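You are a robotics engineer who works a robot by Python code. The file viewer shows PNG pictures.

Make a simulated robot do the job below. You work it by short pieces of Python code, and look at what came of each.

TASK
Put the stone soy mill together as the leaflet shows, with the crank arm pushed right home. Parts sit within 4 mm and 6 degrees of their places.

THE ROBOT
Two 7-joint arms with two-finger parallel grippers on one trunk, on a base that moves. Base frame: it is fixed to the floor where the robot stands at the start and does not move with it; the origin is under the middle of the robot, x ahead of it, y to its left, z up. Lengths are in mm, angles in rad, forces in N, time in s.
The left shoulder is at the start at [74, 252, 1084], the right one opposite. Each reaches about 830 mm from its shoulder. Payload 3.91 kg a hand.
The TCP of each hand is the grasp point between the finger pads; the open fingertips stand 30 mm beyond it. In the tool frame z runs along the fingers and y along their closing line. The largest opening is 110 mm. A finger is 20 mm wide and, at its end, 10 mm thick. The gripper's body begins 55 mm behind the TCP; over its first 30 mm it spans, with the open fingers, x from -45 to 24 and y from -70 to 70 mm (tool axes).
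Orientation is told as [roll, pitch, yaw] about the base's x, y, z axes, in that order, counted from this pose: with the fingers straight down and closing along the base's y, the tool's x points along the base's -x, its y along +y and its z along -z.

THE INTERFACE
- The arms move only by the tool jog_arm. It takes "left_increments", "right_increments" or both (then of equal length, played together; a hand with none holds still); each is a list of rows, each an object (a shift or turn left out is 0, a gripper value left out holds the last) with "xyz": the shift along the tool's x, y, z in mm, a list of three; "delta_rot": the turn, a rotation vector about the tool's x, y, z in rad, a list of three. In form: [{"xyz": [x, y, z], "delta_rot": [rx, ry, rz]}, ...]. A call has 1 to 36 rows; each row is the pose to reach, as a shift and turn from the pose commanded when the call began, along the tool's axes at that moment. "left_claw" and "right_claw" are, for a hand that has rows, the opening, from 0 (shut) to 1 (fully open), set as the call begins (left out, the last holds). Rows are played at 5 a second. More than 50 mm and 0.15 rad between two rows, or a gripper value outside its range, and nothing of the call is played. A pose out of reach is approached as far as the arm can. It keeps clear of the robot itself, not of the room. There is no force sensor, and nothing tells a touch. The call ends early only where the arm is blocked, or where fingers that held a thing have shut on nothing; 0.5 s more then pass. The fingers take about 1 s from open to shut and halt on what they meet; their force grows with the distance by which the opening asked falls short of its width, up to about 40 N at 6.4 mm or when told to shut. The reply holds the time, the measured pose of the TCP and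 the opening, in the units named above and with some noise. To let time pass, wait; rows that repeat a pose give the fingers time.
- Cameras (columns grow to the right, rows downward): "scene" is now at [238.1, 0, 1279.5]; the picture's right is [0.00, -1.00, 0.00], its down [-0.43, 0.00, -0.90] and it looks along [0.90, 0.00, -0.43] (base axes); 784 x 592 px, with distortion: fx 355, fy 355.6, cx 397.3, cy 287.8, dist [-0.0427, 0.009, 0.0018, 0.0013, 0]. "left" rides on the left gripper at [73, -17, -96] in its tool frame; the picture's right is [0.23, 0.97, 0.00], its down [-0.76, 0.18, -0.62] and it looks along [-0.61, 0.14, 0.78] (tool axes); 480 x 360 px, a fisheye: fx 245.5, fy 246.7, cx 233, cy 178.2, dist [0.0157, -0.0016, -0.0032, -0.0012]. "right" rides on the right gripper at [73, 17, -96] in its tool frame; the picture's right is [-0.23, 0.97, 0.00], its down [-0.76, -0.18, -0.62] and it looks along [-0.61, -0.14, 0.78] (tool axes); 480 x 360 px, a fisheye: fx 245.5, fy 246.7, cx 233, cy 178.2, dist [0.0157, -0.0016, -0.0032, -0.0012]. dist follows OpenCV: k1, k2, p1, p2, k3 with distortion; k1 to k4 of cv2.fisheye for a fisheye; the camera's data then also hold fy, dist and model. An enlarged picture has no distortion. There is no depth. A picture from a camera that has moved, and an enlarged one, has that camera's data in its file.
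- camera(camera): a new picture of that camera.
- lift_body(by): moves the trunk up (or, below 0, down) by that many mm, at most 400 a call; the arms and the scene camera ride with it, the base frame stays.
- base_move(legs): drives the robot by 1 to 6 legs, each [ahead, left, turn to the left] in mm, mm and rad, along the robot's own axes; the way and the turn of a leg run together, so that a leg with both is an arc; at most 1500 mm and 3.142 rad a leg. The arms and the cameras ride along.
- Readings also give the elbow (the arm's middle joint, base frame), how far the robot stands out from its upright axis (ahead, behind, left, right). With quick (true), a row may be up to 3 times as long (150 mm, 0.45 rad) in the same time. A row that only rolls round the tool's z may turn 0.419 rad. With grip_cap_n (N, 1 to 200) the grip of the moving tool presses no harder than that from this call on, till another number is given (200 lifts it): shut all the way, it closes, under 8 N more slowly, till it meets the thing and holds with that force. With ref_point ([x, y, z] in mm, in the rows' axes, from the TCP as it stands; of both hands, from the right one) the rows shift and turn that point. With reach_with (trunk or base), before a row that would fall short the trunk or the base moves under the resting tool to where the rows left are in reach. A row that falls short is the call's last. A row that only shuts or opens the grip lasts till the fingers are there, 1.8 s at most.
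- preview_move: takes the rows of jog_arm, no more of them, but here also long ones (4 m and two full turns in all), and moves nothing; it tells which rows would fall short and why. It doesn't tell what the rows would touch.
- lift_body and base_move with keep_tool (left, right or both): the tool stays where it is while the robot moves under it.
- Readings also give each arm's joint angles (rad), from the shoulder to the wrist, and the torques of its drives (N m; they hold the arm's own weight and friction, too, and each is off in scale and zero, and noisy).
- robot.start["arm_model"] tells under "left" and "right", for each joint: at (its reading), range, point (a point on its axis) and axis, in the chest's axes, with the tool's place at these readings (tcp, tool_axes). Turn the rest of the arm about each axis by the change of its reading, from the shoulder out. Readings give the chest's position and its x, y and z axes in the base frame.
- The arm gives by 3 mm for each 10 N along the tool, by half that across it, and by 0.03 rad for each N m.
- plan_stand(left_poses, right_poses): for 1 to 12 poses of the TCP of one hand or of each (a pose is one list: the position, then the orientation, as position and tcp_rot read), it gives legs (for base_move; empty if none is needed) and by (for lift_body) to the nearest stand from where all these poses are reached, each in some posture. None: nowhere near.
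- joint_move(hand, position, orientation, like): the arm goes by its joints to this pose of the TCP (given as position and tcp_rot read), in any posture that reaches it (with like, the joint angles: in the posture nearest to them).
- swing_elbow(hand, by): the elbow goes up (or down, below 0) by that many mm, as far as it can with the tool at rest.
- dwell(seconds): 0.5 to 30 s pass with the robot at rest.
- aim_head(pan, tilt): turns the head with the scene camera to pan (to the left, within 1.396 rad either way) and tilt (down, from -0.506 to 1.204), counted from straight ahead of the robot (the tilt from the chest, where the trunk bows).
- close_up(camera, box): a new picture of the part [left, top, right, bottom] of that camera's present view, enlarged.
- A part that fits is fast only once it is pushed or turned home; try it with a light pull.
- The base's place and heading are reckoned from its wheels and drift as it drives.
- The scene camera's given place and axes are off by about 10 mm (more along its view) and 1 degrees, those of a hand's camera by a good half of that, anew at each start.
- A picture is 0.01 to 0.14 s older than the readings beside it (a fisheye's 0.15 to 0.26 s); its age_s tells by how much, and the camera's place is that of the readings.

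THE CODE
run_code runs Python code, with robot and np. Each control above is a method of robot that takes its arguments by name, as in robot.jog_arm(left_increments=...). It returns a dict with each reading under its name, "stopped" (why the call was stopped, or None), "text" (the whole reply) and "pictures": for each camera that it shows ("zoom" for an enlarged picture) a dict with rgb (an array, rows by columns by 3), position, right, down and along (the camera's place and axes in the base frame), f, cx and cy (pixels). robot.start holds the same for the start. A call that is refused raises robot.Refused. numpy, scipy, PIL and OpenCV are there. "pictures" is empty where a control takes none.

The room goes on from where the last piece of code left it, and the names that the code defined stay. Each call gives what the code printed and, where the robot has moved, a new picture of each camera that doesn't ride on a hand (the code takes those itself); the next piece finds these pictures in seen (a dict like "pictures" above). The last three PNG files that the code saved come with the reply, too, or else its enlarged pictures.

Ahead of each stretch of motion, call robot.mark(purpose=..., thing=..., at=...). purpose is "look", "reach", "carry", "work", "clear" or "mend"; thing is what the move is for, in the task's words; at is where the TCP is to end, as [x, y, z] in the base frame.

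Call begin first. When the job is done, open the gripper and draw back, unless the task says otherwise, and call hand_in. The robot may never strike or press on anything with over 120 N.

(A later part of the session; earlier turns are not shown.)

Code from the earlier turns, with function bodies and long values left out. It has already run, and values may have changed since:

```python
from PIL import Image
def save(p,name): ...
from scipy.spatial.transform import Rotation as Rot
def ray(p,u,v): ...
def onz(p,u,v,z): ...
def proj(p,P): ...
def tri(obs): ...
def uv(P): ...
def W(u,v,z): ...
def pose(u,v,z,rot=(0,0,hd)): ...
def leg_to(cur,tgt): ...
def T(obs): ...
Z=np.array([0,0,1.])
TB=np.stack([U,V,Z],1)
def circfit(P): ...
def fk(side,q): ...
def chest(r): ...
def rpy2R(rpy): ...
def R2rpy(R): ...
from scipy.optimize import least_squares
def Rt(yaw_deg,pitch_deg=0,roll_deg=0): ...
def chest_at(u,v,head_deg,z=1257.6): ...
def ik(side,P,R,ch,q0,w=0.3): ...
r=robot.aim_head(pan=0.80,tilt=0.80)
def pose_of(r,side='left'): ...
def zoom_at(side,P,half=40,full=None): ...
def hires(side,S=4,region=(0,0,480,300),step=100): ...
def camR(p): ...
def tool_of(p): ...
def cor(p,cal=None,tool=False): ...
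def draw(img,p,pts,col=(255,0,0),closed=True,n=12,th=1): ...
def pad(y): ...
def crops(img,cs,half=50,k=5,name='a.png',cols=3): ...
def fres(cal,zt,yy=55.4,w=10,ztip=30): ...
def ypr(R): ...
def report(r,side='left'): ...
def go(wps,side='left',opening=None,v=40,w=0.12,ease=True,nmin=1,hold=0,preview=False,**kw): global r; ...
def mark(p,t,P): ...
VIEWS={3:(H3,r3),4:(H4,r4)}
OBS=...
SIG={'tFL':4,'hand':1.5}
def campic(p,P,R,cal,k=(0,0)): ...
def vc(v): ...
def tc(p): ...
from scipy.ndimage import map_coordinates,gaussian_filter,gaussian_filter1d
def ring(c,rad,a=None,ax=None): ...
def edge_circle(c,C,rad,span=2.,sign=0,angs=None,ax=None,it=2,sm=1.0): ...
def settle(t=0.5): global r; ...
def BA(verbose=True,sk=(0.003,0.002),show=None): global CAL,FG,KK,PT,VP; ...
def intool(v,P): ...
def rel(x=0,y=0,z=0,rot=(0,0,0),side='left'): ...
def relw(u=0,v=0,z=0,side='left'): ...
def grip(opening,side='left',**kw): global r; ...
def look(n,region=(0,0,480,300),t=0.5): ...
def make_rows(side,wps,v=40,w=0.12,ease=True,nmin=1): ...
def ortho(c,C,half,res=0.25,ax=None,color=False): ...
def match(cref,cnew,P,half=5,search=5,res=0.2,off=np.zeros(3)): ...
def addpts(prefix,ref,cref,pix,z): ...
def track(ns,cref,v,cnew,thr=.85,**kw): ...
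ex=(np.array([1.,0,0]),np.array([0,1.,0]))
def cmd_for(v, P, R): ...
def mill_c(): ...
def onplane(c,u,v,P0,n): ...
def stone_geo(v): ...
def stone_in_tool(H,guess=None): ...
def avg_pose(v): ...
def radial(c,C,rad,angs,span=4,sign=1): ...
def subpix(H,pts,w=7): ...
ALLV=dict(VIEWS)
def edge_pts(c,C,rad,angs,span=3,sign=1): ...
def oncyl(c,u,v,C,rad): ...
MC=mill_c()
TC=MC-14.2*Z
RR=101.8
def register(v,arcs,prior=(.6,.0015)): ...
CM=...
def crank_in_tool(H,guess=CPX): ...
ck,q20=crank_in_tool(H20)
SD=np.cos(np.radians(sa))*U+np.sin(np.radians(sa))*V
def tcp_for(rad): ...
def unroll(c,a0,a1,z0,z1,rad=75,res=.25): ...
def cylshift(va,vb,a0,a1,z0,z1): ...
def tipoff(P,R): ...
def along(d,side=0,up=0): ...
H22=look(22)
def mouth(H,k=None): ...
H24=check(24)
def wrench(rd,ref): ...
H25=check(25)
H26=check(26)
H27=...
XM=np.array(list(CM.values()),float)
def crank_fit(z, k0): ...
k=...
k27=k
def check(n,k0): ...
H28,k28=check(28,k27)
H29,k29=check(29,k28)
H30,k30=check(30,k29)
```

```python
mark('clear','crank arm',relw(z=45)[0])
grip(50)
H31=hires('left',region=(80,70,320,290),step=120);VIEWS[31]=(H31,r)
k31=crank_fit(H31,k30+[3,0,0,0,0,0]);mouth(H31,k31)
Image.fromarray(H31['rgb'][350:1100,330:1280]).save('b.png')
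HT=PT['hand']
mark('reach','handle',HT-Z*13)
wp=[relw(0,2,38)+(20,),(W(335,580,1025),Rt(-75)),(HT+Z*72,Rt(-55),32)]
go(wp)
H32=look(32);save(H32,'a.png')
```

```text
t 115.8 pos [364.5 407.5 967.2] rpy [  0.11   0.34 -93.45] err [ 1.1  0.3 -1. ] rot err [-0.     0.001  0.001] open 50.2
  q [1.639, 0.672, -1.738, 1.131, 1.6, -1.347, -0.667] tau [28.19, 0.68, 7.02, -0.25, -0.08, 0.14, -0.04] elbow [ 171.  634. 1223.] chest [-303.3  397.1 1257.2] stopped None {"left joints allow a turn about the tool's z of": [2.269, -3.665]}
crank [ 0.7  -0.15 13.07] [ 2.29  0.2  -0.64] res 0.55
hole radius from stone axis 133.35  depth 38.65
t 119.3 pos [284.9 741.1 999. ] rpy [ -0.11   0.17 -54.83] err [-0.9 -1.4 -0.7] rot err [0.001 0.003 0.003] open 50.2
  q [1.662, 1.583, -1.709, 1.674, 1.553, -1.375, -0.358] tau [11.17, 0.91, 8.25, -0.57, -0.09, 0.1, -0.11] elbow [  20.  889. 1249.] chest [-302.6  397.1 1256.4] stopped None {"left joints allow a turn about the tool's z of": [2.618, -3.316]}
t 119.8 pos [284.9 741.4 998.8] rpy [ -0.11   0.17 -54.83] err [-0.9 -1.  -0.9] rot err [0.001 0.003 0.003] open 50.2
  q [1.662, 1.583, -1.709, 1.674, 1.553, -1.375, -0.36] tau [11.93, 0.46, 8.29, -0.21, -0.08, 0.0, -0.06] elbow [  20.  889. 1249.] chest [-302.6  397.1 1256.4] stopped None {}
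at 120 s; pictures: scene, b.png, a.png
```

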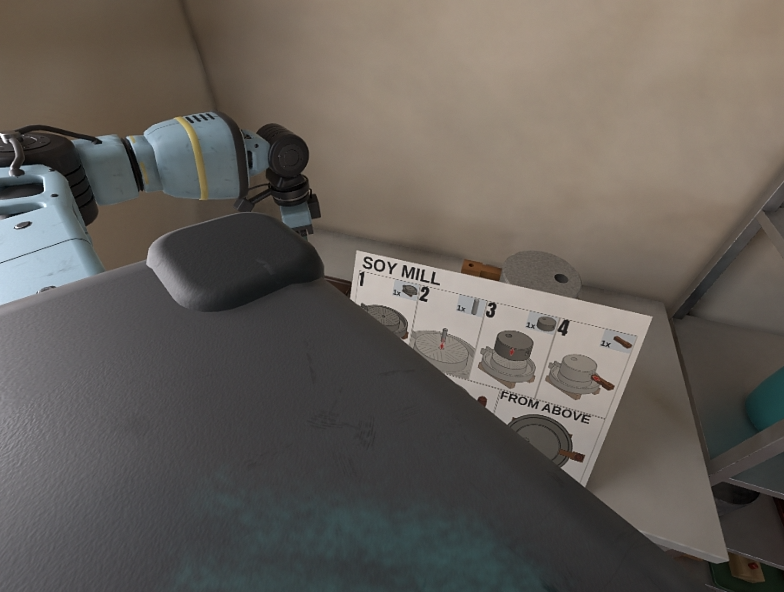

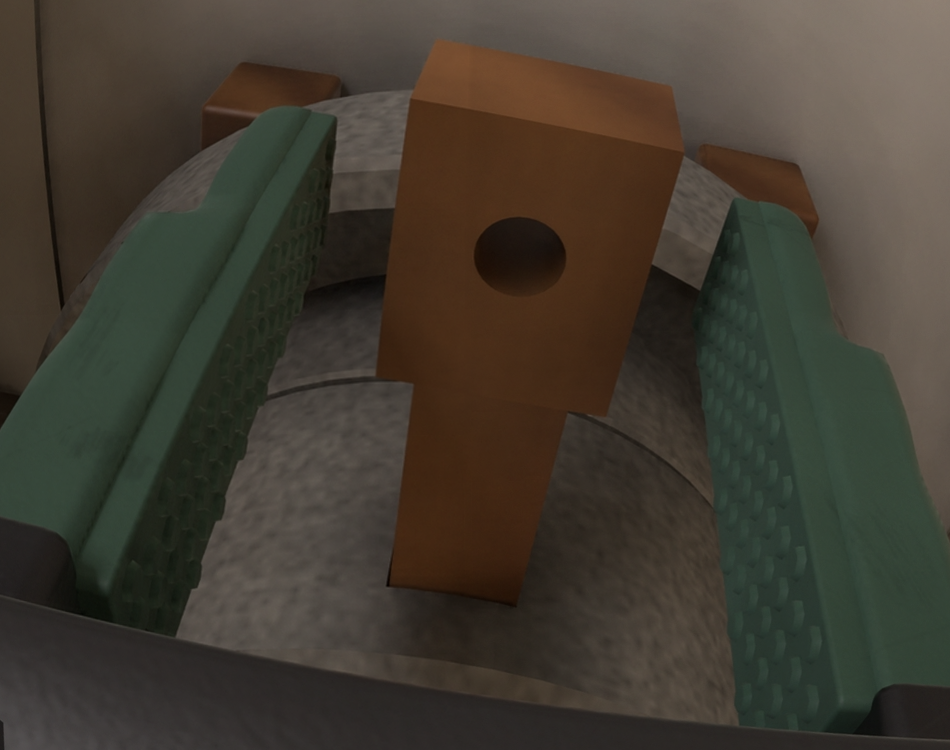

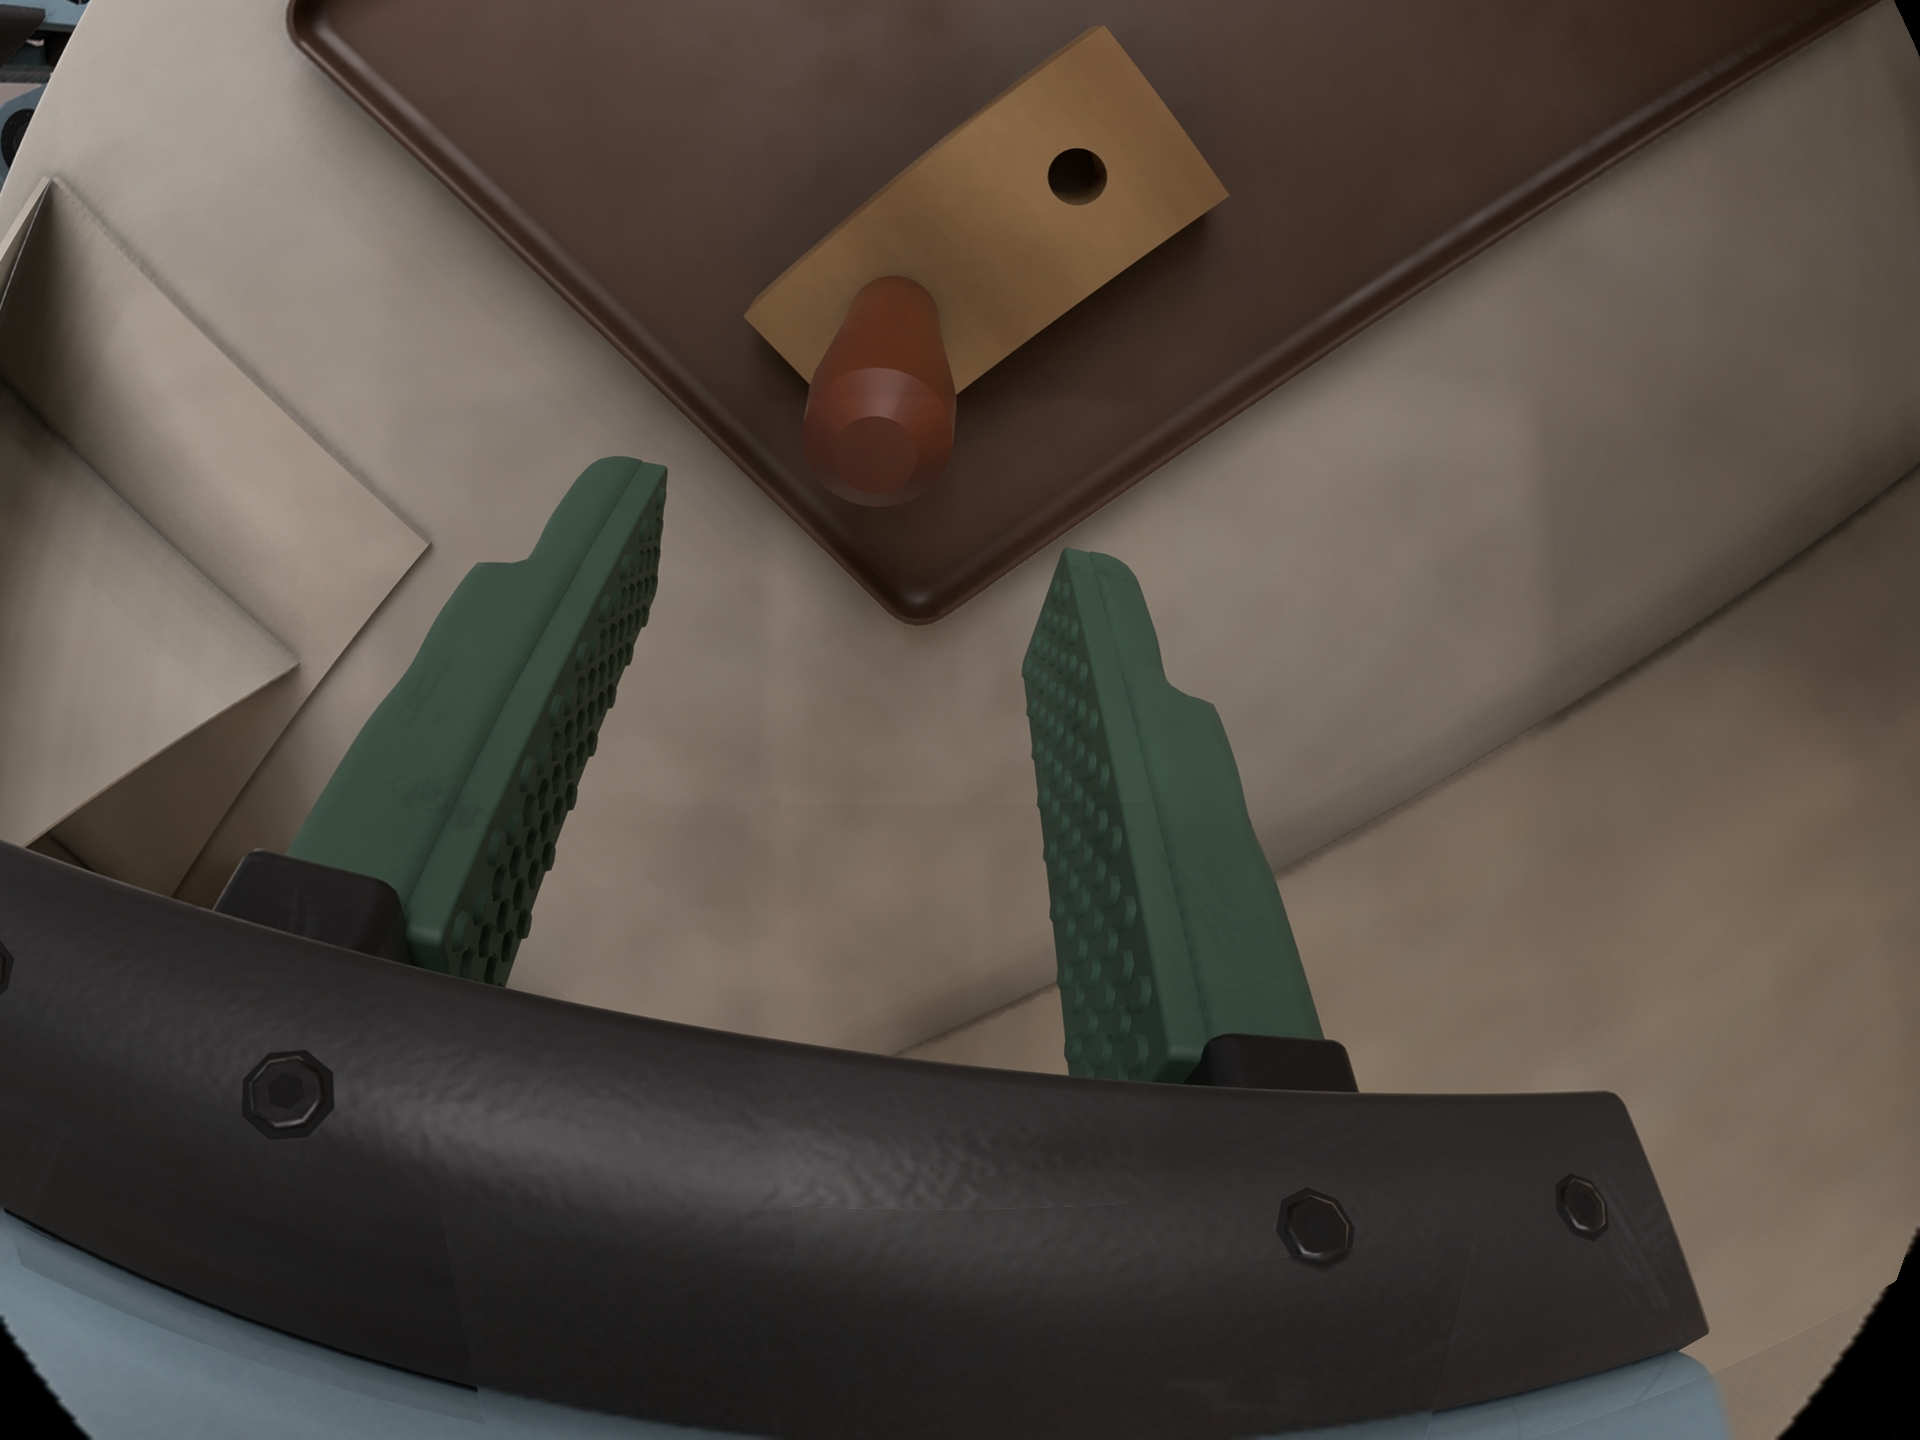

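```python
k31=crank_fit(H31,k30+[4.5,0,0,0,0,0]);k31=crank_fit(H31,k31);mouth(H31,k31)
ALLV.update(VIEWS);VPALL=dict(VP)
for v in list(VIEWS):
    if 19<=v<=31: VIEWS.pop(v)
for n,q in zip(['b1','b4','b3'],subpix(H32,[(744,316),(1105,25),(1229,195)],4)): OBS[n][32]=tuple(q)
OBS['hand'][32]=(876,453);SIG['hand']=1.2
BA(show=['hand','b1','b3','b4','m0'])
zb=PT['b1'][2];HT=PT['hand']
for v,az in((32,125),(6,140),(4,175)):
    c=vc(v);az=np.degrees(np.arctan2(*(uv(c['position'])-uv(HT))[[1,0]]))
    e1=edge_circle(c,HT,7,span=1.2);e3=edge_circle(c,HT*[1,1,0]+zb*Z,11,span=1.5,angs=az+np.arange(-80,81,4))
    print(v,'top',uv(e1[0]).round(2),round(e1[1],2),'shoulder',uv(e3[0]).round(2),round(e3[1],2))
    for dz in(6,7,8,9):
        e2=edge_circle(c,HT-dz*Z,13,span=.9);print('   ',dz,uv(e2[0]).round(2),round(e2[1],2),round(e2[2],2))
print(intool(32,HT))
```

```text
crank [ 3.76 -0.19 13.43] [ 0.27  0.54 -0.59] res 0.25
crank [ 4.11 -0.19 14.05] [ 0.24 -1.34 -0.55] res 0.21
hole radius from stone axis 135.95  depth 36.05
cal [-7.4108, 12.7086, 14.5369, -0.0019, 0.0048, -0.0065, -44.2811, 0.5685, 9.7304, -0.0002, -0.0] sd [0.2259, 0.1478, 0.3347, 0.0009, 0.0011, 0.0009, 0.2539, 0.1091, 0.0713, 0.0011, 0.001] chi2 158.3 433
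('pose', 8) [ 1.5  1.3  1.6  0.4 -0.1 -0.6  0.7  0.5 -2.3  0.5  0.2  0.9]
b1 [260.4 716.  842.8] [0.3 0.3 0.5]
b3 [313.1 824.8 842.8] [0.4 0.3 0.6]
b4 [263.1 826.  842.8] [0.3 0.3 0.6]
hand [286.1 742.5 927.4] [0.4 0.4 0.7]
m0 [355.8 279.8 903.4] [0.4 0.4 0.5]
view 12 [215.6 968.  925.3] [-0.14 -0.09 51.22]
view 13 [215.8 965.3 895.9] [-0.14 -0.12 51.22]
view 18 [148.4 732.4 938.7] [-0.02  0.14 34.14]
view 32 [285.1 742.2 997.5] [ -0.1    0.14 -54.75]
32 top [286.26 742.11 927.36] 7.0 shoulder [286.   742.36 842.8 ] 11.0
    6 [285.95 742.45 921.36] 12.96 0.03
    7 [286.21 742.13 920.36] 13.05 0.03
    8 [286.48 741.82 919.36] 13.13 0.03
    9 [286.75 741.5  918.36] 13.21 0.03
6 top [286.37 742.37 927.36] 7.05 shoulder [286.06 742.39 842.8 ] 11.02
    6 [285.69 742.61 921.36] 12.93 0.03
    7 [286.31 742.38 920.36] 13.09 0.03
    8 [286.93 742.14 919.36] 13.24 0.03
    9 [287.5  741.93 918.36] 13.36 0.06
4 top [286.23 742.44 927.36] 7.02 shoulder [286.19 742.45 842.8 ] 11.13
    6 [285.82 742.51 921.36] 12.99 0.05
    7 [286.22 742.47 920.36] 13.06 0.05
    8 [286.63 742.43 919.36] 13.12 0.05
    9 [287.04 742.4  918.36] 13.19 0.05
[-0.545  1.096 70.091]
at 120 s; pictures: none, as the robot has not moved
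```

```python
go([rel(-0.55,1.1,85)],v=24)
grip(0)
P31,R31=tool_of(H31);HOLE=pose_of(ALLV[31][1])[0]+pose_of(ALLV[31][1])[1]@k31[:3];print(uv(HOLE))
if 22<r['left_opening']<30:
    mark('carry','handle',HOLE+Z*70)
    wp=[relw(z=32)+(15,),(W(300,705,1050),Rt(-60),38),(HOLE+SD*38+Z*125,Rt(-93),36)]
    go(wp)
    H33=look(33);save(H33,'a.png')
    zS33=zoom_at('scene',HOLE+SD*20+Z*50,45);save(zS33,'c.png')
    zR33=zoom_at('right',HOLE+SD*20+Z*50,30);save(zR33,'b.png')
```

```text
t 121.3 pos [285.  742.1 912. ] rpy [ -0.23   0.17 -54.89] err [-2.1 -0.5 -2.7] rot err [0.    0.005 0.002] open 50.2
  q [1.499, 1.497, -1.794, 1.58, 1.552, -1.126, -0.365] tau [12.13, 2.86, 7.31, -0.55, -0.22, 0.1, 0.01] elbow [  39.  869. 1236.] chest [-302.6  397.1 1256.4] stopped None {"left joints allow a turn about the tool's z of": [2.618, -3.316]}
t 122.0 pos [285.  742.1 911.9] rpy [ -0.11   0.17 -54.89] err [-2.1 -0.5 -2.8] rot err [0.001 0.003 0.002] open 26.0
  q [1.497, 1.497, -1.796, 1.58, 1.552, -1.126, -0.365] tau [12.53, 3.02, 7.62, -0.49, -0.14, 0.04, -0.03] elbow [  39.  869. 1236.] chest [-302.6  397.1 1256.4] stopped None {"left joints allow a turn about the tool's z of": [2.618, -3.316]}
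[364.588 411.736 953.17 ]
t 125.3 pos [ 367.7  451.6 1078.4] rpy [  0.11   0.   -93.11] err [1.2 1.9 0.2] rot err [-0.    -0.002 -0.002] open 26.0
  q [1.801, 0.817, -1.662, 1.26, 1.63, -1.553, -0.681] tau [26.85, -1.14, 8.35, -0.46, -0.22, 0.15, 0.01] elbow [ 164.  682. 1271.] chest [-302.5  396.9 1256.3] stopped None {"left joints allow a turn about the tool's z of": [2.269, -3.665]}
t 125.8 pos [ 367.6  451.1 1078.3] rpy [  0.11   0.11 -93.05] err [1.1 1.4 0.1] rot err [ 0.002 -0.002 -0.001] open 26.0
  q [1.801, 0.817, -1.662, 1.258, 1.63, -1.553, -0.679] tau [27.71, -0.84, 7.79, -0.44, -0.09, 0.07, -0.06] elbow [ 164.  682. 1271.] chest [-302.4  397.  1256.3] stopped None {}
at 126 s; pictures: scene, a.png, c.png, b.png
```

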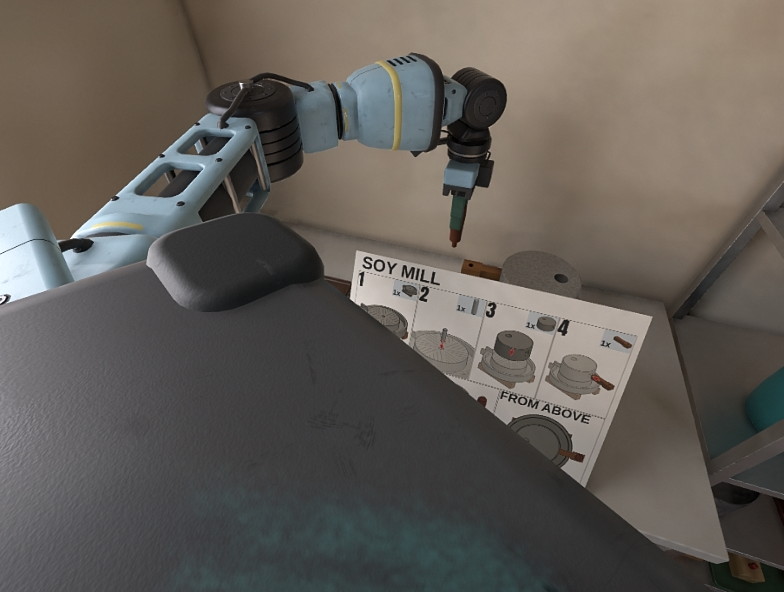

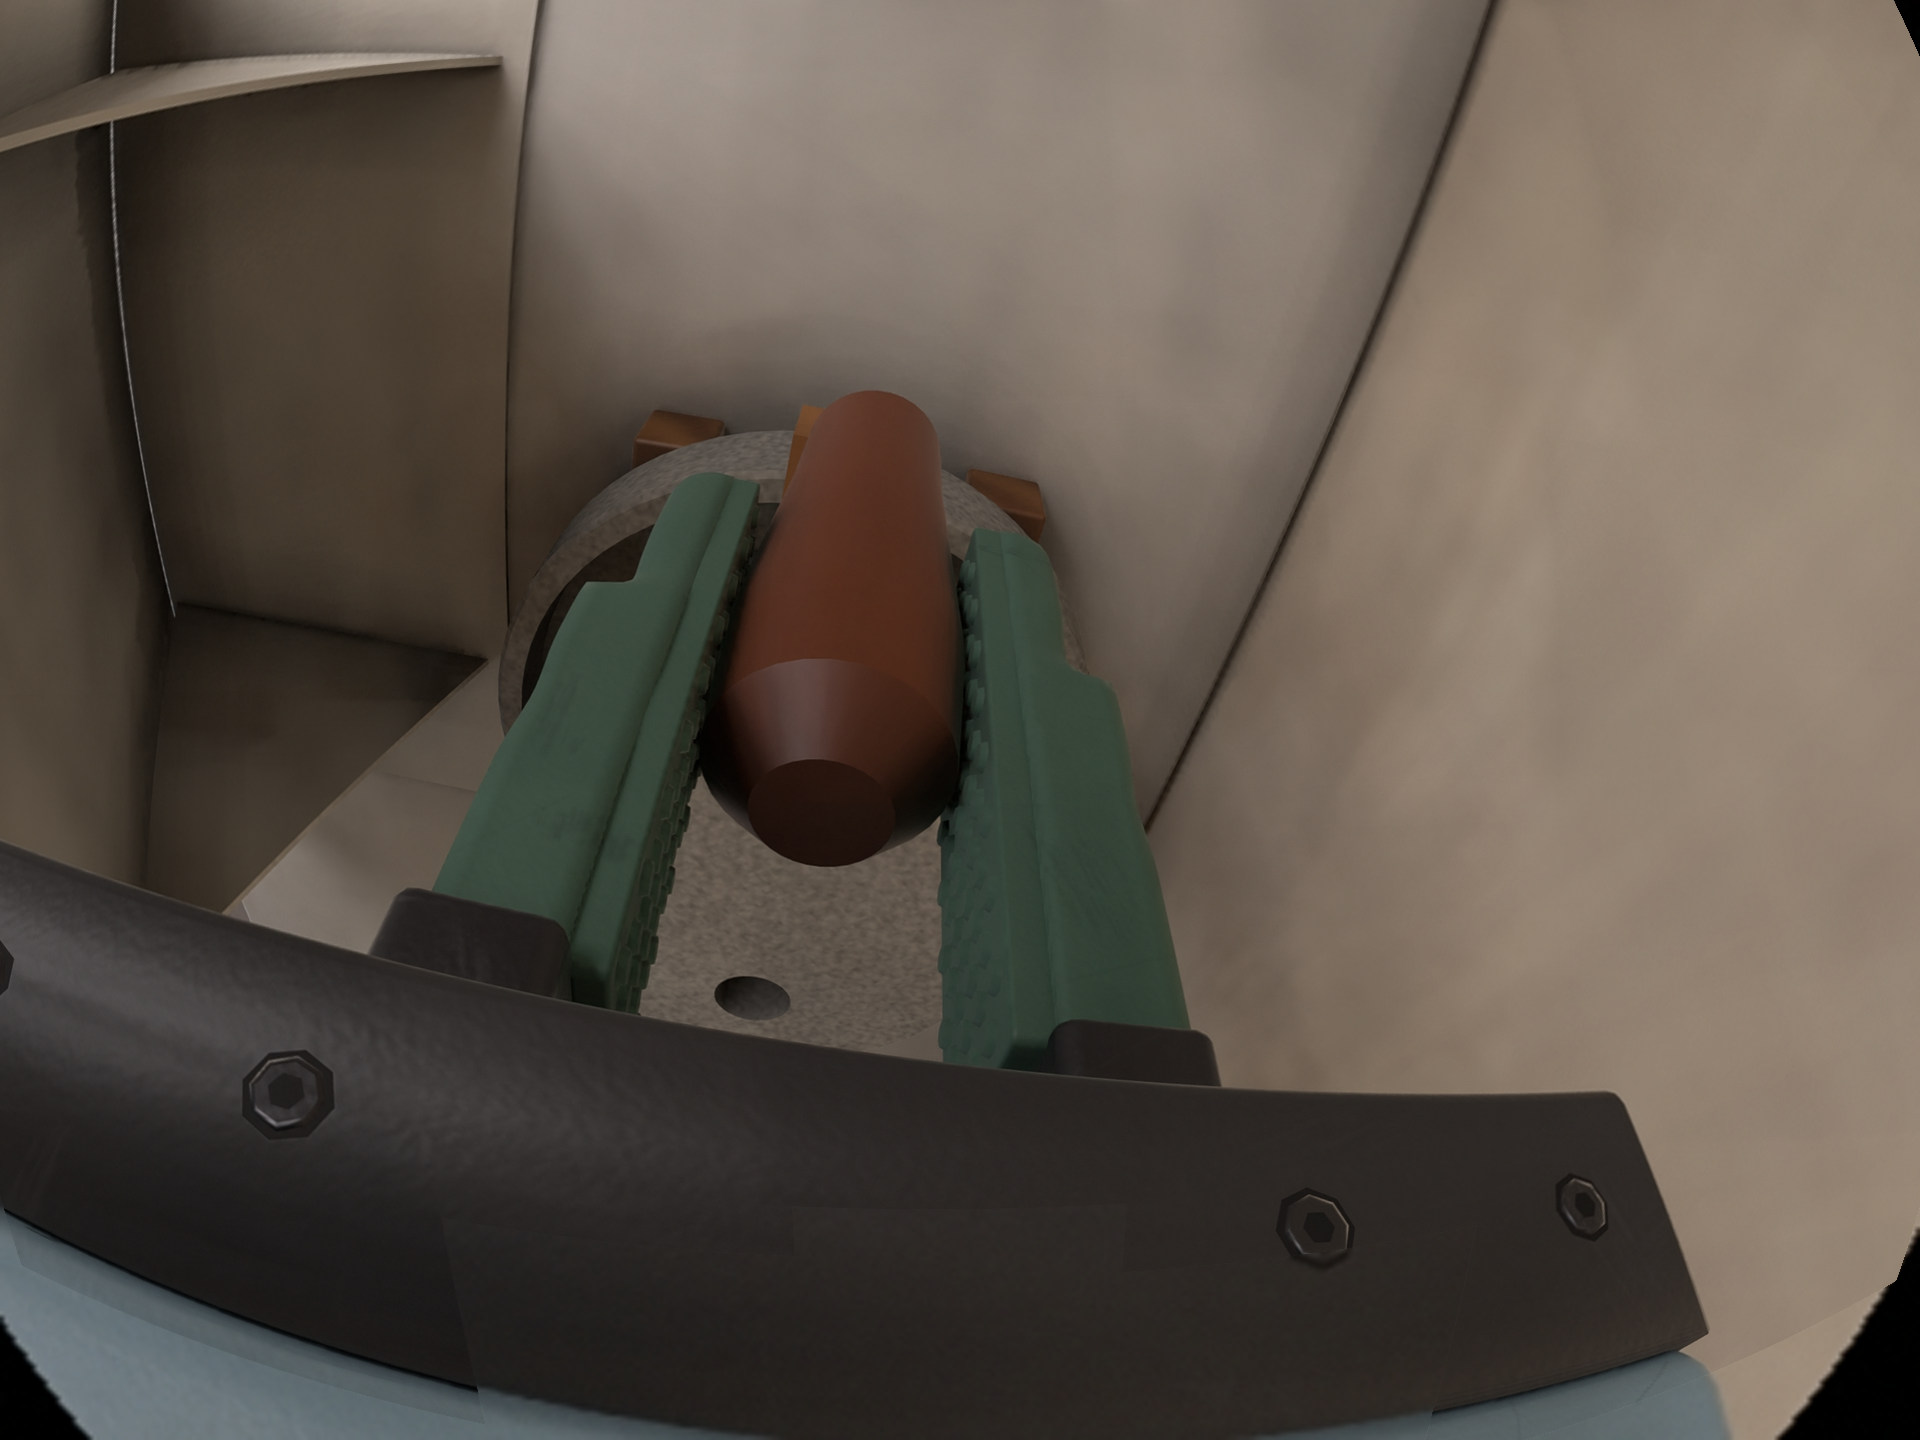

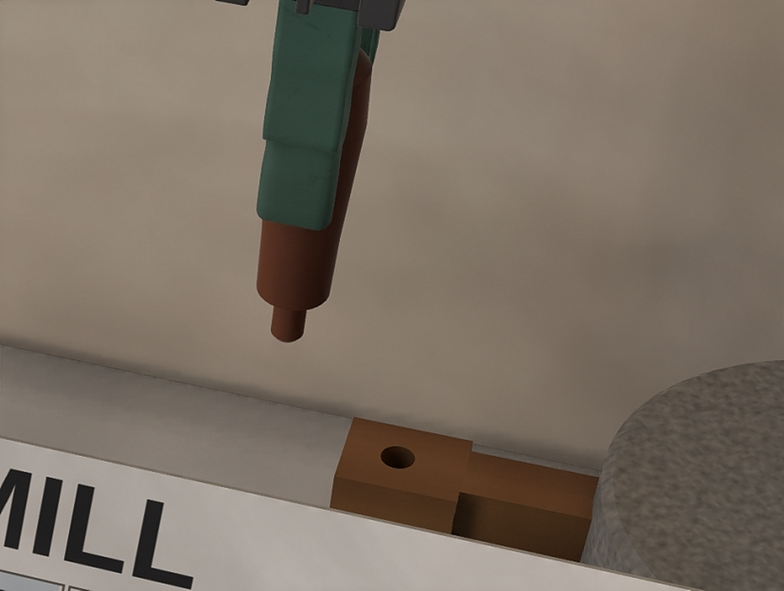

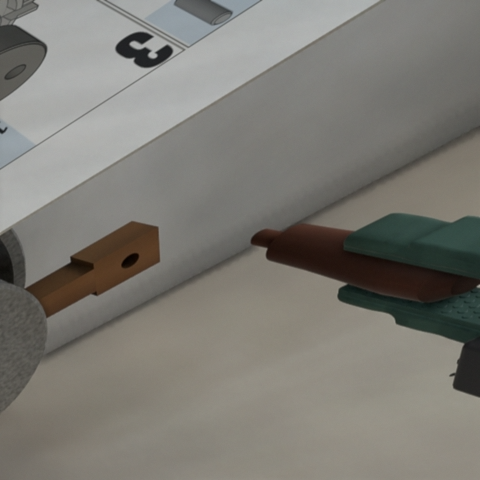

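```python
def handle_in_tool(H,z0=-15.5):
    ct=tc(H);best=[]
    for z in np.arange(z0-1.5,z0+1.6,1.0):
        C=onz(ct,821,815,z);e1=edge_circle(ct,C,7,span=1.2,ax=ex);e2=edge_circle(ct,e1[0]+[0,0,7],13.05,span=.9,ax=ex,angs=np.r_[np.arange(-50,51,4),np.arange(110,140,4),np.arange(220,250,4)])
        e3=edge_circle(ct,np.array([0,0,z+84.7]),11,span=3,ax=ex,angs=np.arange(-48,80,4),it=3)
        print(round(z,1),e1[0].round(2),round(e1[1],2),e2[0].round(2),round(e2[1],2),e3[0].round(2),round(e3[1],2));best.append((abs(e2[1]-13.05),e1[0],e3[0]))
    return min(best,key=lambda a:a[0])[1:]
hT,hS=handle_in_tool(H33)
hA=(hS-hT)/np.linalg.norm(hS-hT);pegT=hS+16*hA;print(hA,pegT)
VP[33]=avg_pose(33);c=vc(33)
P_,R_=pose_of(ALLV[31][1]);KW=P_+(R_@(k31[:3]+Rot.from_rotvec(k31[3:]).apply(XM)).T).T
print(proj(c,KW[[1,5]]),subpix(H33,[(794,433),(801,405)],4))
print(uv(VP[33][0]),ypr(VP[33][1]))
```

```text
-17.0 [  1.19  -0.27 -17.  ] 6.85 [  1.09  -0.17 -10.  ] 12.74 [ 0.62  0.51 67.7 ] 10.73
-16.0 [  0.21  -0.2  -16.  ] 6.96 [ 0.2  -0.11 -9.  ] 12.91 [ 0.17  0.54 68.7 ] 10.82
-15.0 [ -0.77  -0.13 -15.  ] 7.06 [-0.69 -0.04 -8.  ] 13.09 [-0.28  0.57 69.7 ] 10.91
-14.0 [ -1.76  -0.06 -14.  ] 7.17 [-1.58  0.02 -7.  ] 13.27 [-0.72  0.61 70.7 ] 11.0
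[0.006 0.008 1.   ] [-0.187  0.706 85.699]
[[791.656 429.746]
 [801.343 400.501]] [[794.108 430.231]
 [802.068 404.413]]
[ 367.679  450.678 1077.278] [  0.141   0.089 -93.03 ]
at 126 s; pictures: none, as the robot has not moved
```

```python
Rh=Rot.align_vectors([hA],[[0,0,1]])[0].as_matrix()
Rg=Rt(-93,-0.4)@Rh.T;HOLE2=HOLE+TB@[0.3,-0.5,0]
go([cmd_for(33,HOLE2+SD*6+Z*20-Rg@pegT,Rg)+(16,),cmd_for(33,HOLE2+Z*6-Rg@pegT,Rg)+(10,)])
H34=look(34,region=(120,60,320,260));Image.fromarray(H34['rgb'][300:900,560:1160]).resize((1200,1200),Image.LANCZOS).save('a.png')
zS34=zoom_at('scene',HOLE+Z*15,30);save(zS34,'c.png')
zR34=zoom_at('right',HOLE+Z*15,16);Image.fromarray(zR34['rgb']).resize((960,960),Image.LANCZOS).save('b.png')
```

```text
t 127.2 pos [ 363.6  410.4 1046.2] rpy [ -0.8   -0.8  -93.05] err [-0.2 -1.2  0.4] rot err [ 0.001  0.003 -0.002] open 26.0
  q [1.731, 0.719, -1.649, 1.183, 1.623, -1.503, -0.656] tau [29.04, -0.52, 7.63, -0.47, -0.19, 0.1, -0.05] elbow [ 166.  652. 1253.] chest [-302.5  397.  1256.2] stopped None {"left joints allow a turn about the tool's z of": [2.269, -3.665]}
t 127.7 pos [ 363.6  410.5 1046.5] rpy [ -0.8   -0.8  -93.05] err [-0.2 -1.   0.7] rot err [ 0.001  0.003 -0.002] open 26.0
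  q [1.731, 0.719, -1.649, 1.183, 1.623, -1.503, -0.656] tau [29.41, 0.13, 7.76, -0.44, -0.06, 0.06, -0.08] elbow [ 166.  652. 1253.] chest [-302.5  397.  1256.3] stopped None {}
at 128 s; pictures: scene, a.png, c.png, b.png
```

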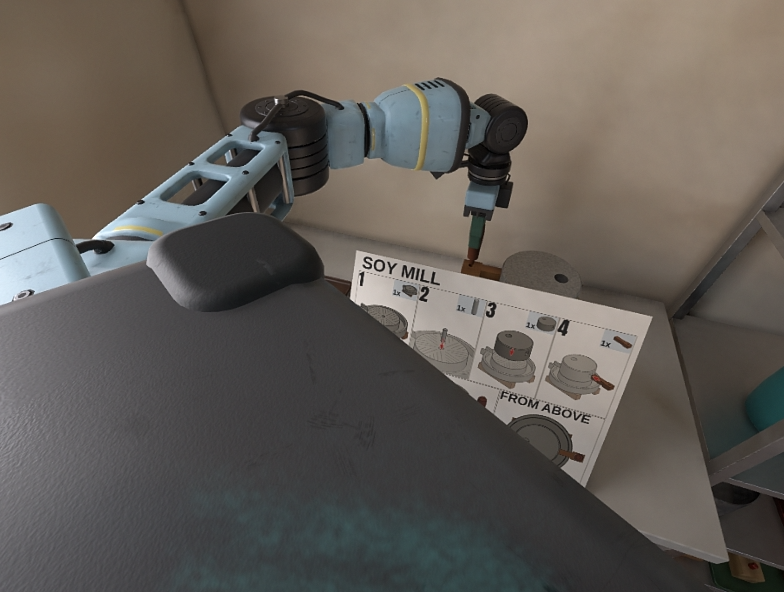

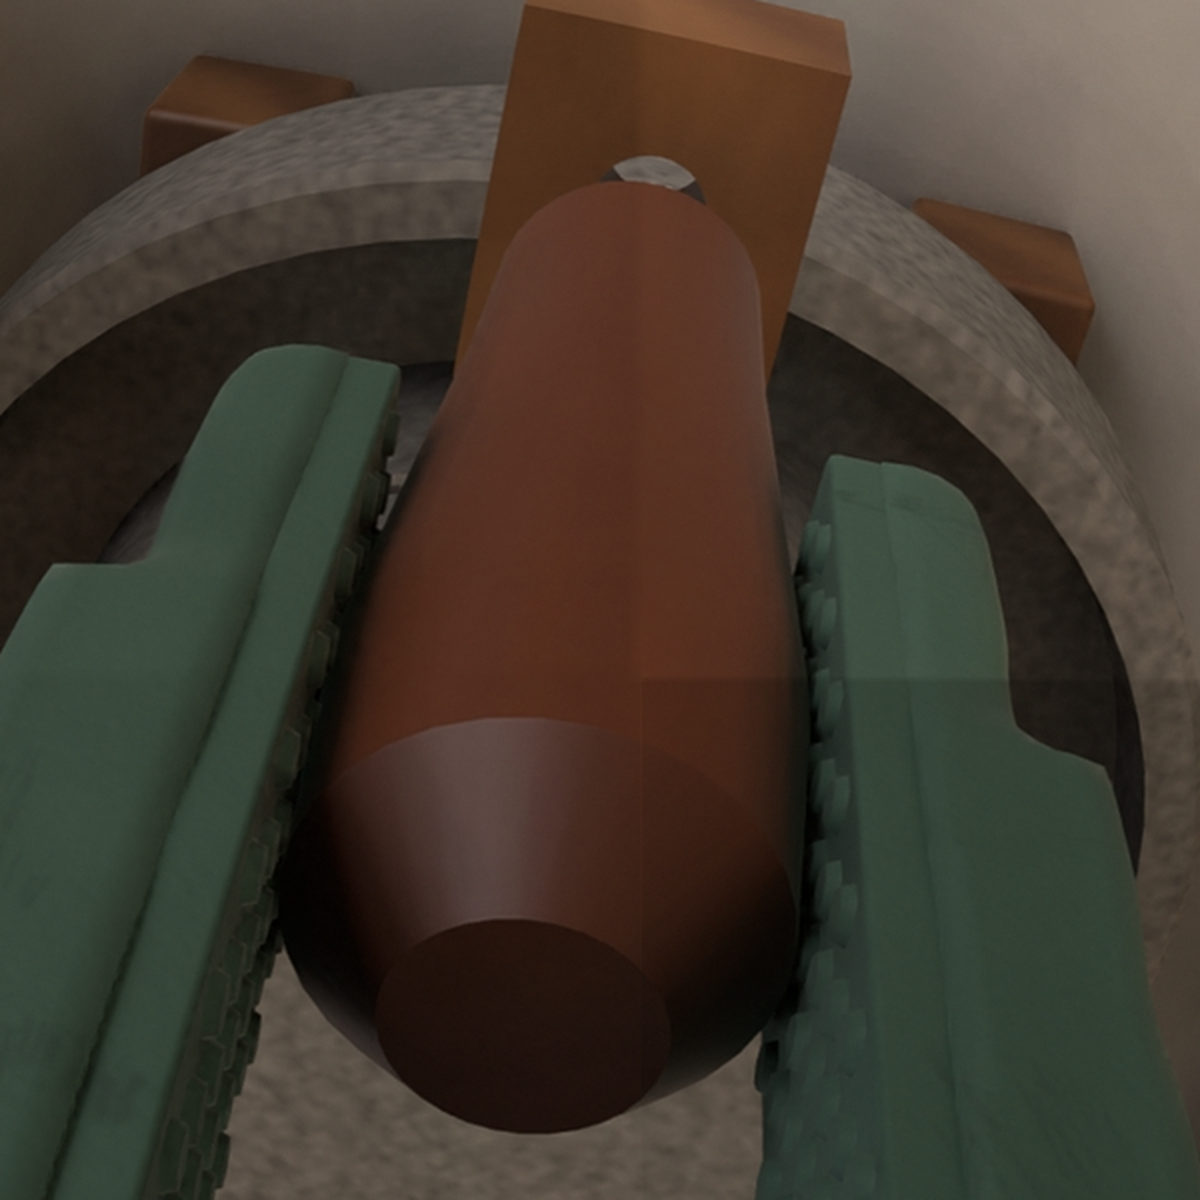

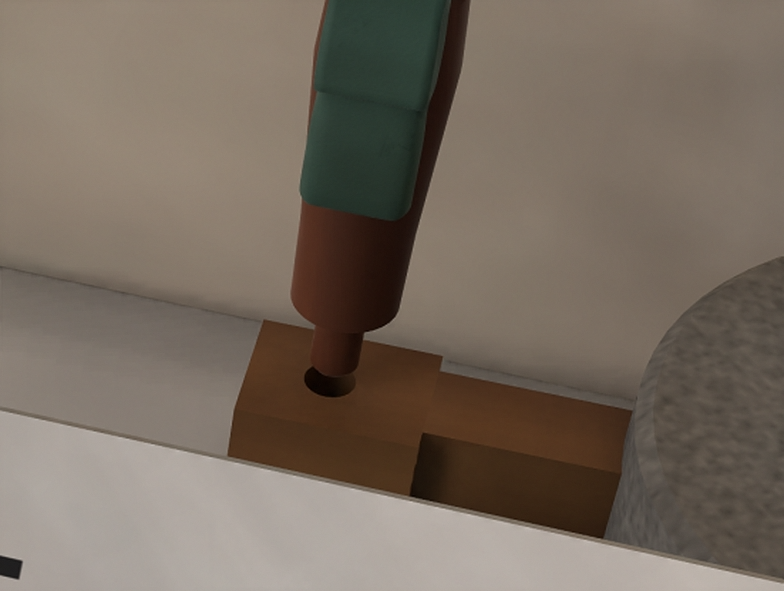

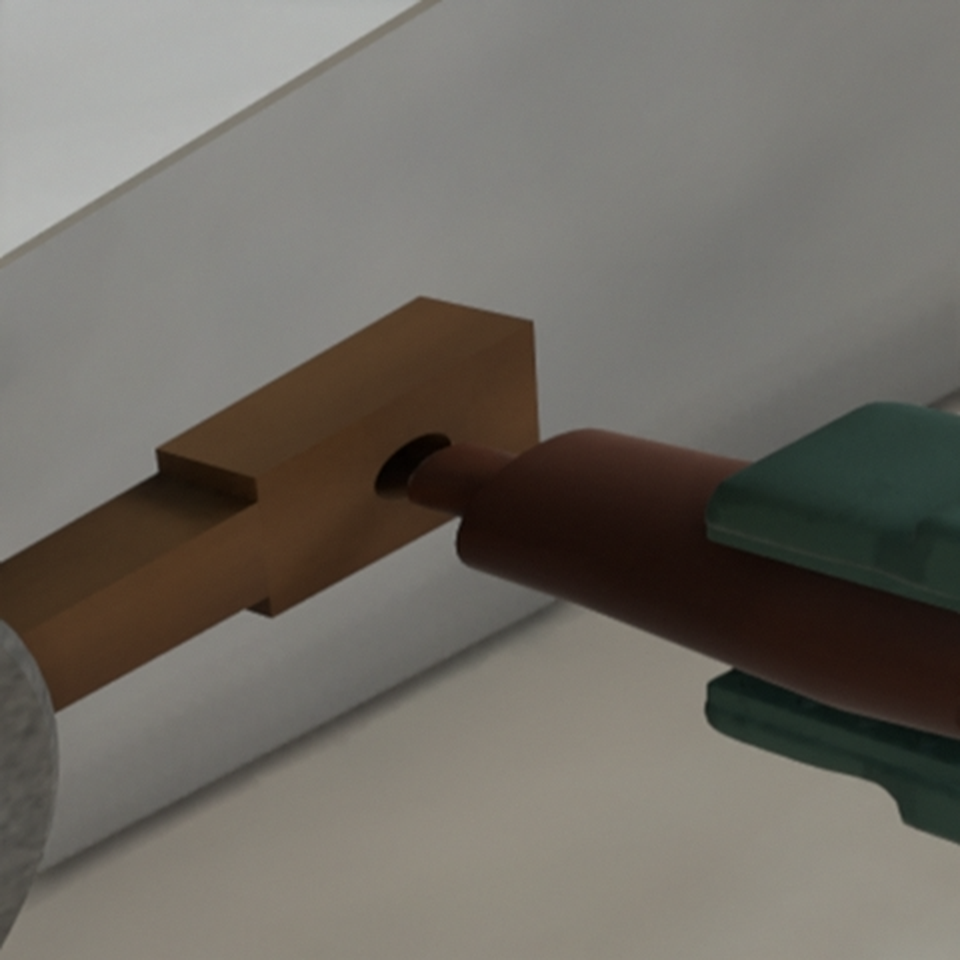

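```python
VP[34]=avg_pose(34);ct=tc(H34)
q=subpix(H34,[(985.5,338),(822,302)],4);print(q)
for z in(91,92,93,94):
    a,b=onz(ct,*q[0],z),onz(ct,*q[1],z);m=(a+b)/2;print(z,np.linalg.norm(a-b).round(2),(m-[17,0,0]).round(2))
print(intool(34,HOLE2),pegT+hA*7)
```

```text
[[985.26  337.623]
 [822.617 301.608]]
91 29.63 [ 0.31  1.44 91.  ]
92 29.81 [ 0.04  1.48 92.  ]
93 29.98 [-0.23  1.51 93.  ]
94 30.15 [-0.51  1.55 94.  ]
[ 2.457  1.879 91.871] [-0.146  0.764 92.699]
at 128 s; pictures: none, as the robot has not moved
```

```python
mark('work','handle',HOLE+Z*70)
go([rel(-0.1,0.75,4)+(4,),rel(-0.1,0.9,25.5)+(4,)],ease=False)
H35=look(35,region=(120,50,320,250));Image.fromarray(H35['rgb'][250:850,560:1160]).resize((1200,1200),Image.LANCZOS).save('a.png')
wrench(r,VIEWS[34][1])
zS35=zoom_at('scene',HOLE+Z*15,30);save(zS35,'c.png')
zR35=zoom_at('right',HOLE+Z*15,16);Image.fromarray(zR35['rgb']).resize((960,960),Image.LANCZOS).save('b.png')
```

```text
t 129.6 pos [ 363.7  410.3 1022.3] rpy [ -0.63  -0.97 -93.05] err [-0.7 -0.7  2.1] rot err [-0.003  0.    -0.001] open 26.0
  q [1.707, 0.714, -1.682, 1.173, 1.627, -1.447, -0.661] tau [24.12, -0.87, 5.96, -0.64, -0.06, 0.03, -0.09] elbow [ 171.  647. 1245.] chest [-302.9  397.  1256.2] stopped None {"left joints allow a turn about the tool's z of": [2.269, -3.665]}
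t 130.1 pos [ 363.8  410.1 1022.3] rpy [ -0.74  -0.86 -93.05] err [-0.6 -0.9  2.1] rot err [-0.001  0.002 -0.002] open 26.0
  q [1.707, 0.712, -1.682, 1.171, 1.627, -1.45, -0.663] tau [24.7, -0.65, 5.51, -0.27, -0.02, 0.17, -0.04] elbow [ 171.  647. 1245.] chest [-302.8  397.1 1256.1] stopped None {}
force [ 1.4 -2.  -8.7] moment [0.19 0.28 0.03]
at 130 s; pictures: scene, a.png, c.png, b.png
```

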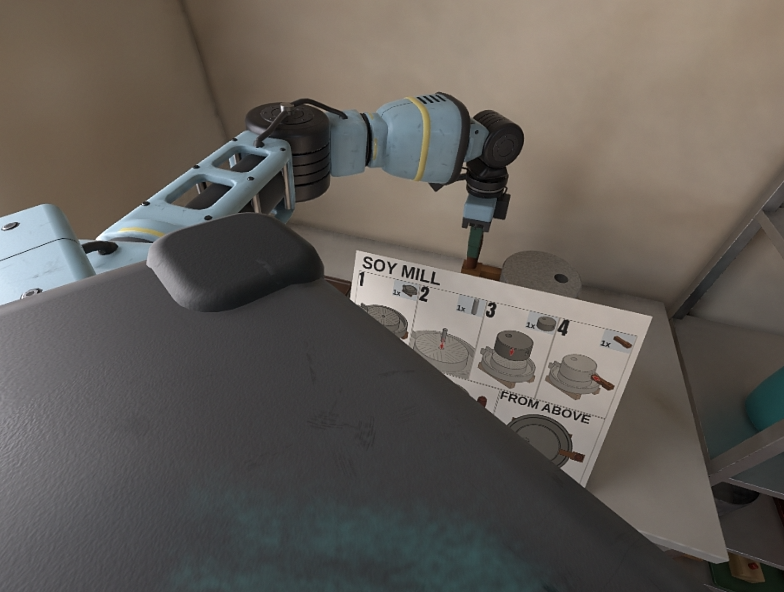

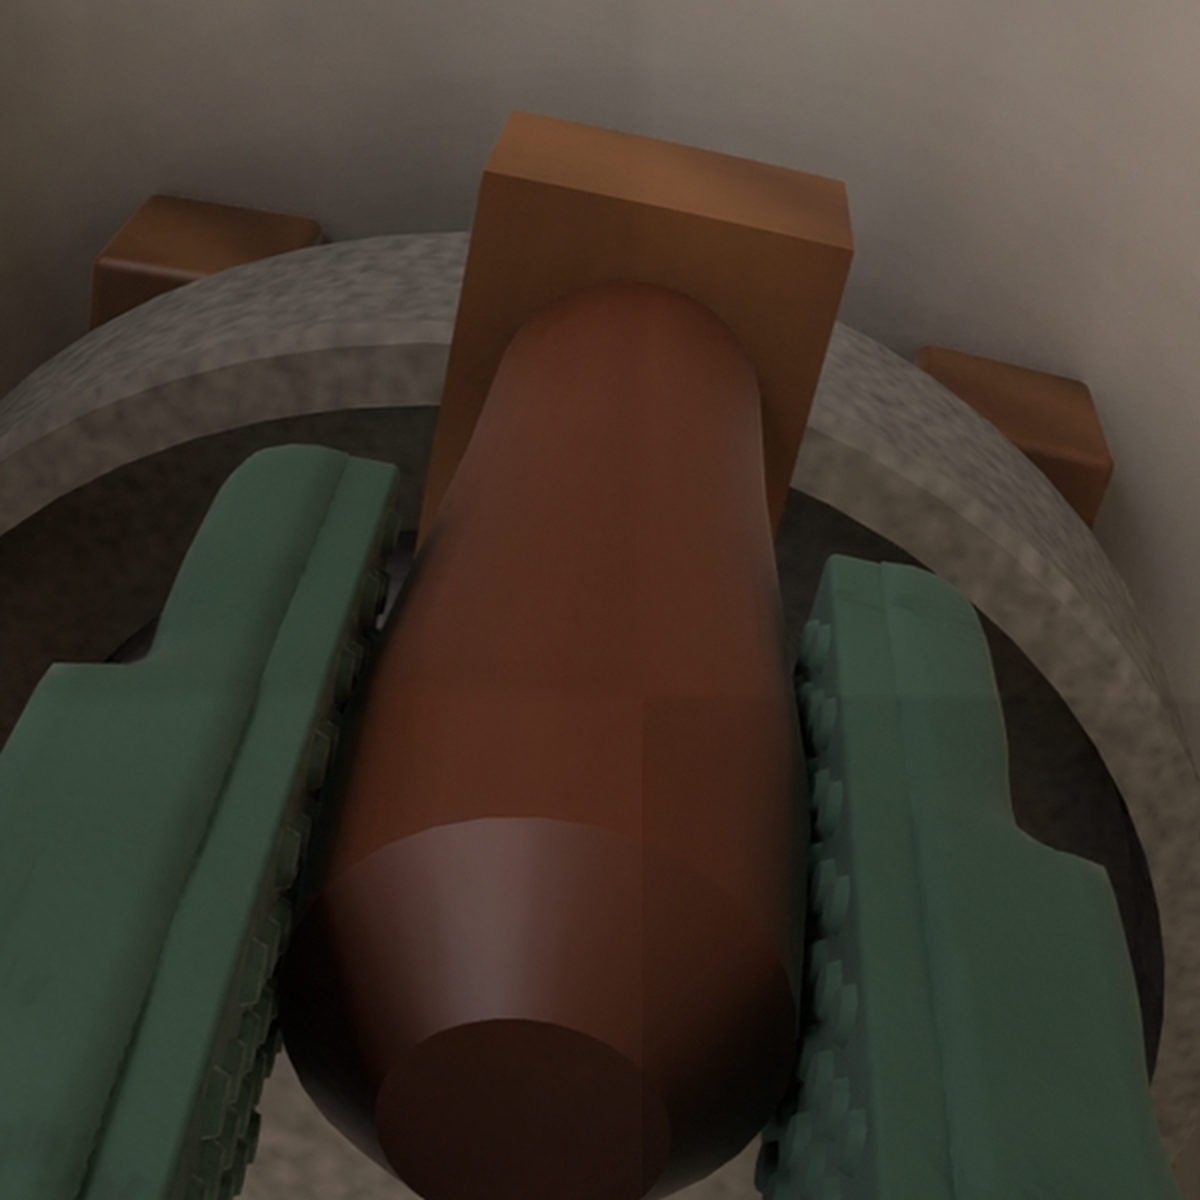

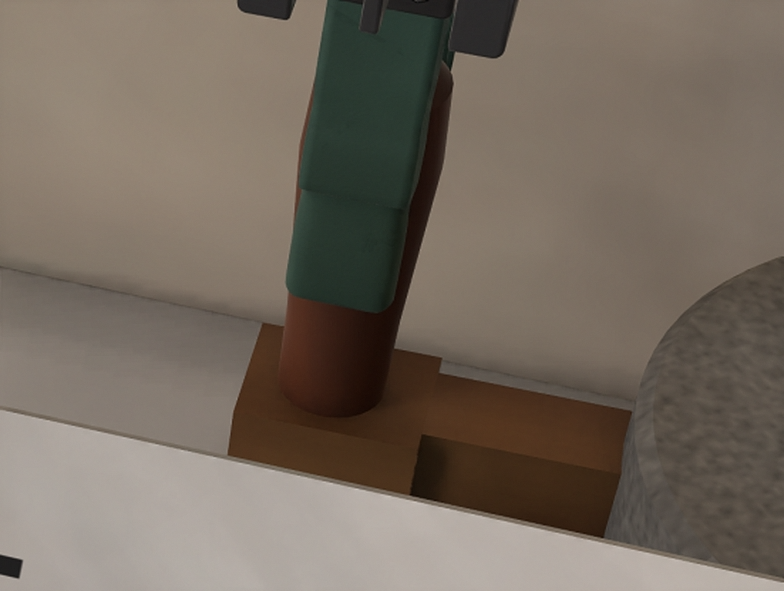

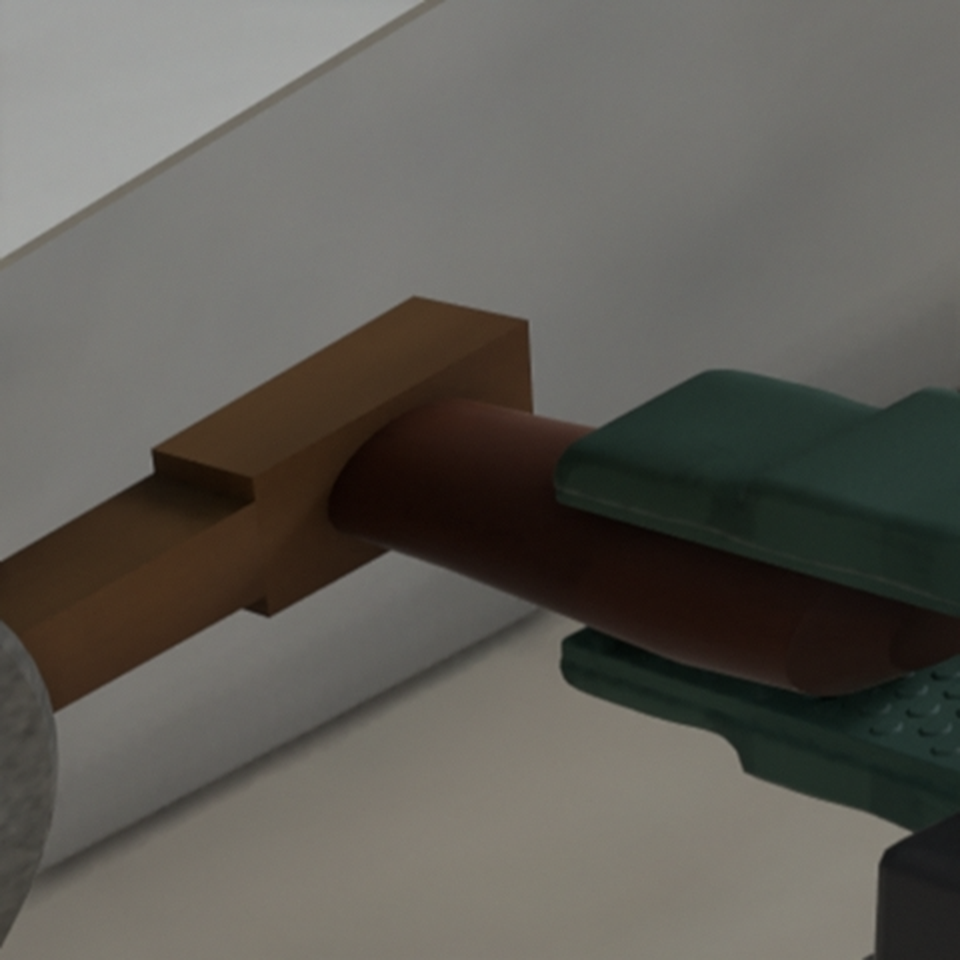

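```python
mark('clear','handle',W(330,420,1160))
grip(60)
go([rel(0,0,-62)+(24,),(W(330,420,1160),Rt(-50),30)],opening=110,w=.13)
H36=look(36);save(H36,'a.png')
zS36=zoom_at('scene',MC+SD*40+Z*75,65);save(zS36,'c.png')
zR36=zoom_at('right',MC+SD*40+Z*60,48);Image.fromarray(zR36['rgb']).resize((960,960),Image.LANCZOS).save('b.png')
```

```text
t 130.8 pos [ 363.7  411.  1019.8] rpy [ -0.74  -0.86 -93.05] err [-0.7 -0.  -0.4] rot err [-0.001  0.002 -0.002] open 60.1
  q [1.705, 0.712, -1.684, 1.175, 1.625, -1.445, -0.661] tau [27.89, -0.29, 7.32, -0.89, -0.08, 0.07, -0.07] elbow [ 168.  650. 1247.] chest [-302.5  397.  1256.1] stopped None {"left joints allow a turn about the tool's z of": [2.269, -3.665]}
t 134.0 pos [ 330.5  419.4 1159.7] rpy [ -0.11   0.06 -49.73] err [ 0.5 -0.6 -0.3] rot err [-0.001  0.002  0.005] open 110.1
  q [1.958, 0.789, -1.651, 1.356, 1.714, -1.688, 0.206] tau [26.76, -2.56, 8.09, -0.9, -0.05, 0.11, 0.02] elbow [ 160.  673. 1310.] chest [-303.2  395.7 1257.6] stopped None {"left joints allow a turn about the tool's z of": [3.142, -2.793]}
t 134.5 pos [ 330.3  419.1 1159.7] rpy [ -0.06   0.   -49.79] err [ 0.3 -0.9 -0.3] rot err [-0.001  0.001  0.004] open 110.1
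  q [1.957, 0.789, -1.651, 1.356, 1.714, -1.688, 0.204] tau [25.95, -2.56, 8.1, -1.15, -0.11, 0.06, -0.08] elbow [ 160.  674. 1308.] chest [-303.2  395.7 1257.6] stopped None {}
at 135 s; pictures: scene, a.png, c.png, b.png
```

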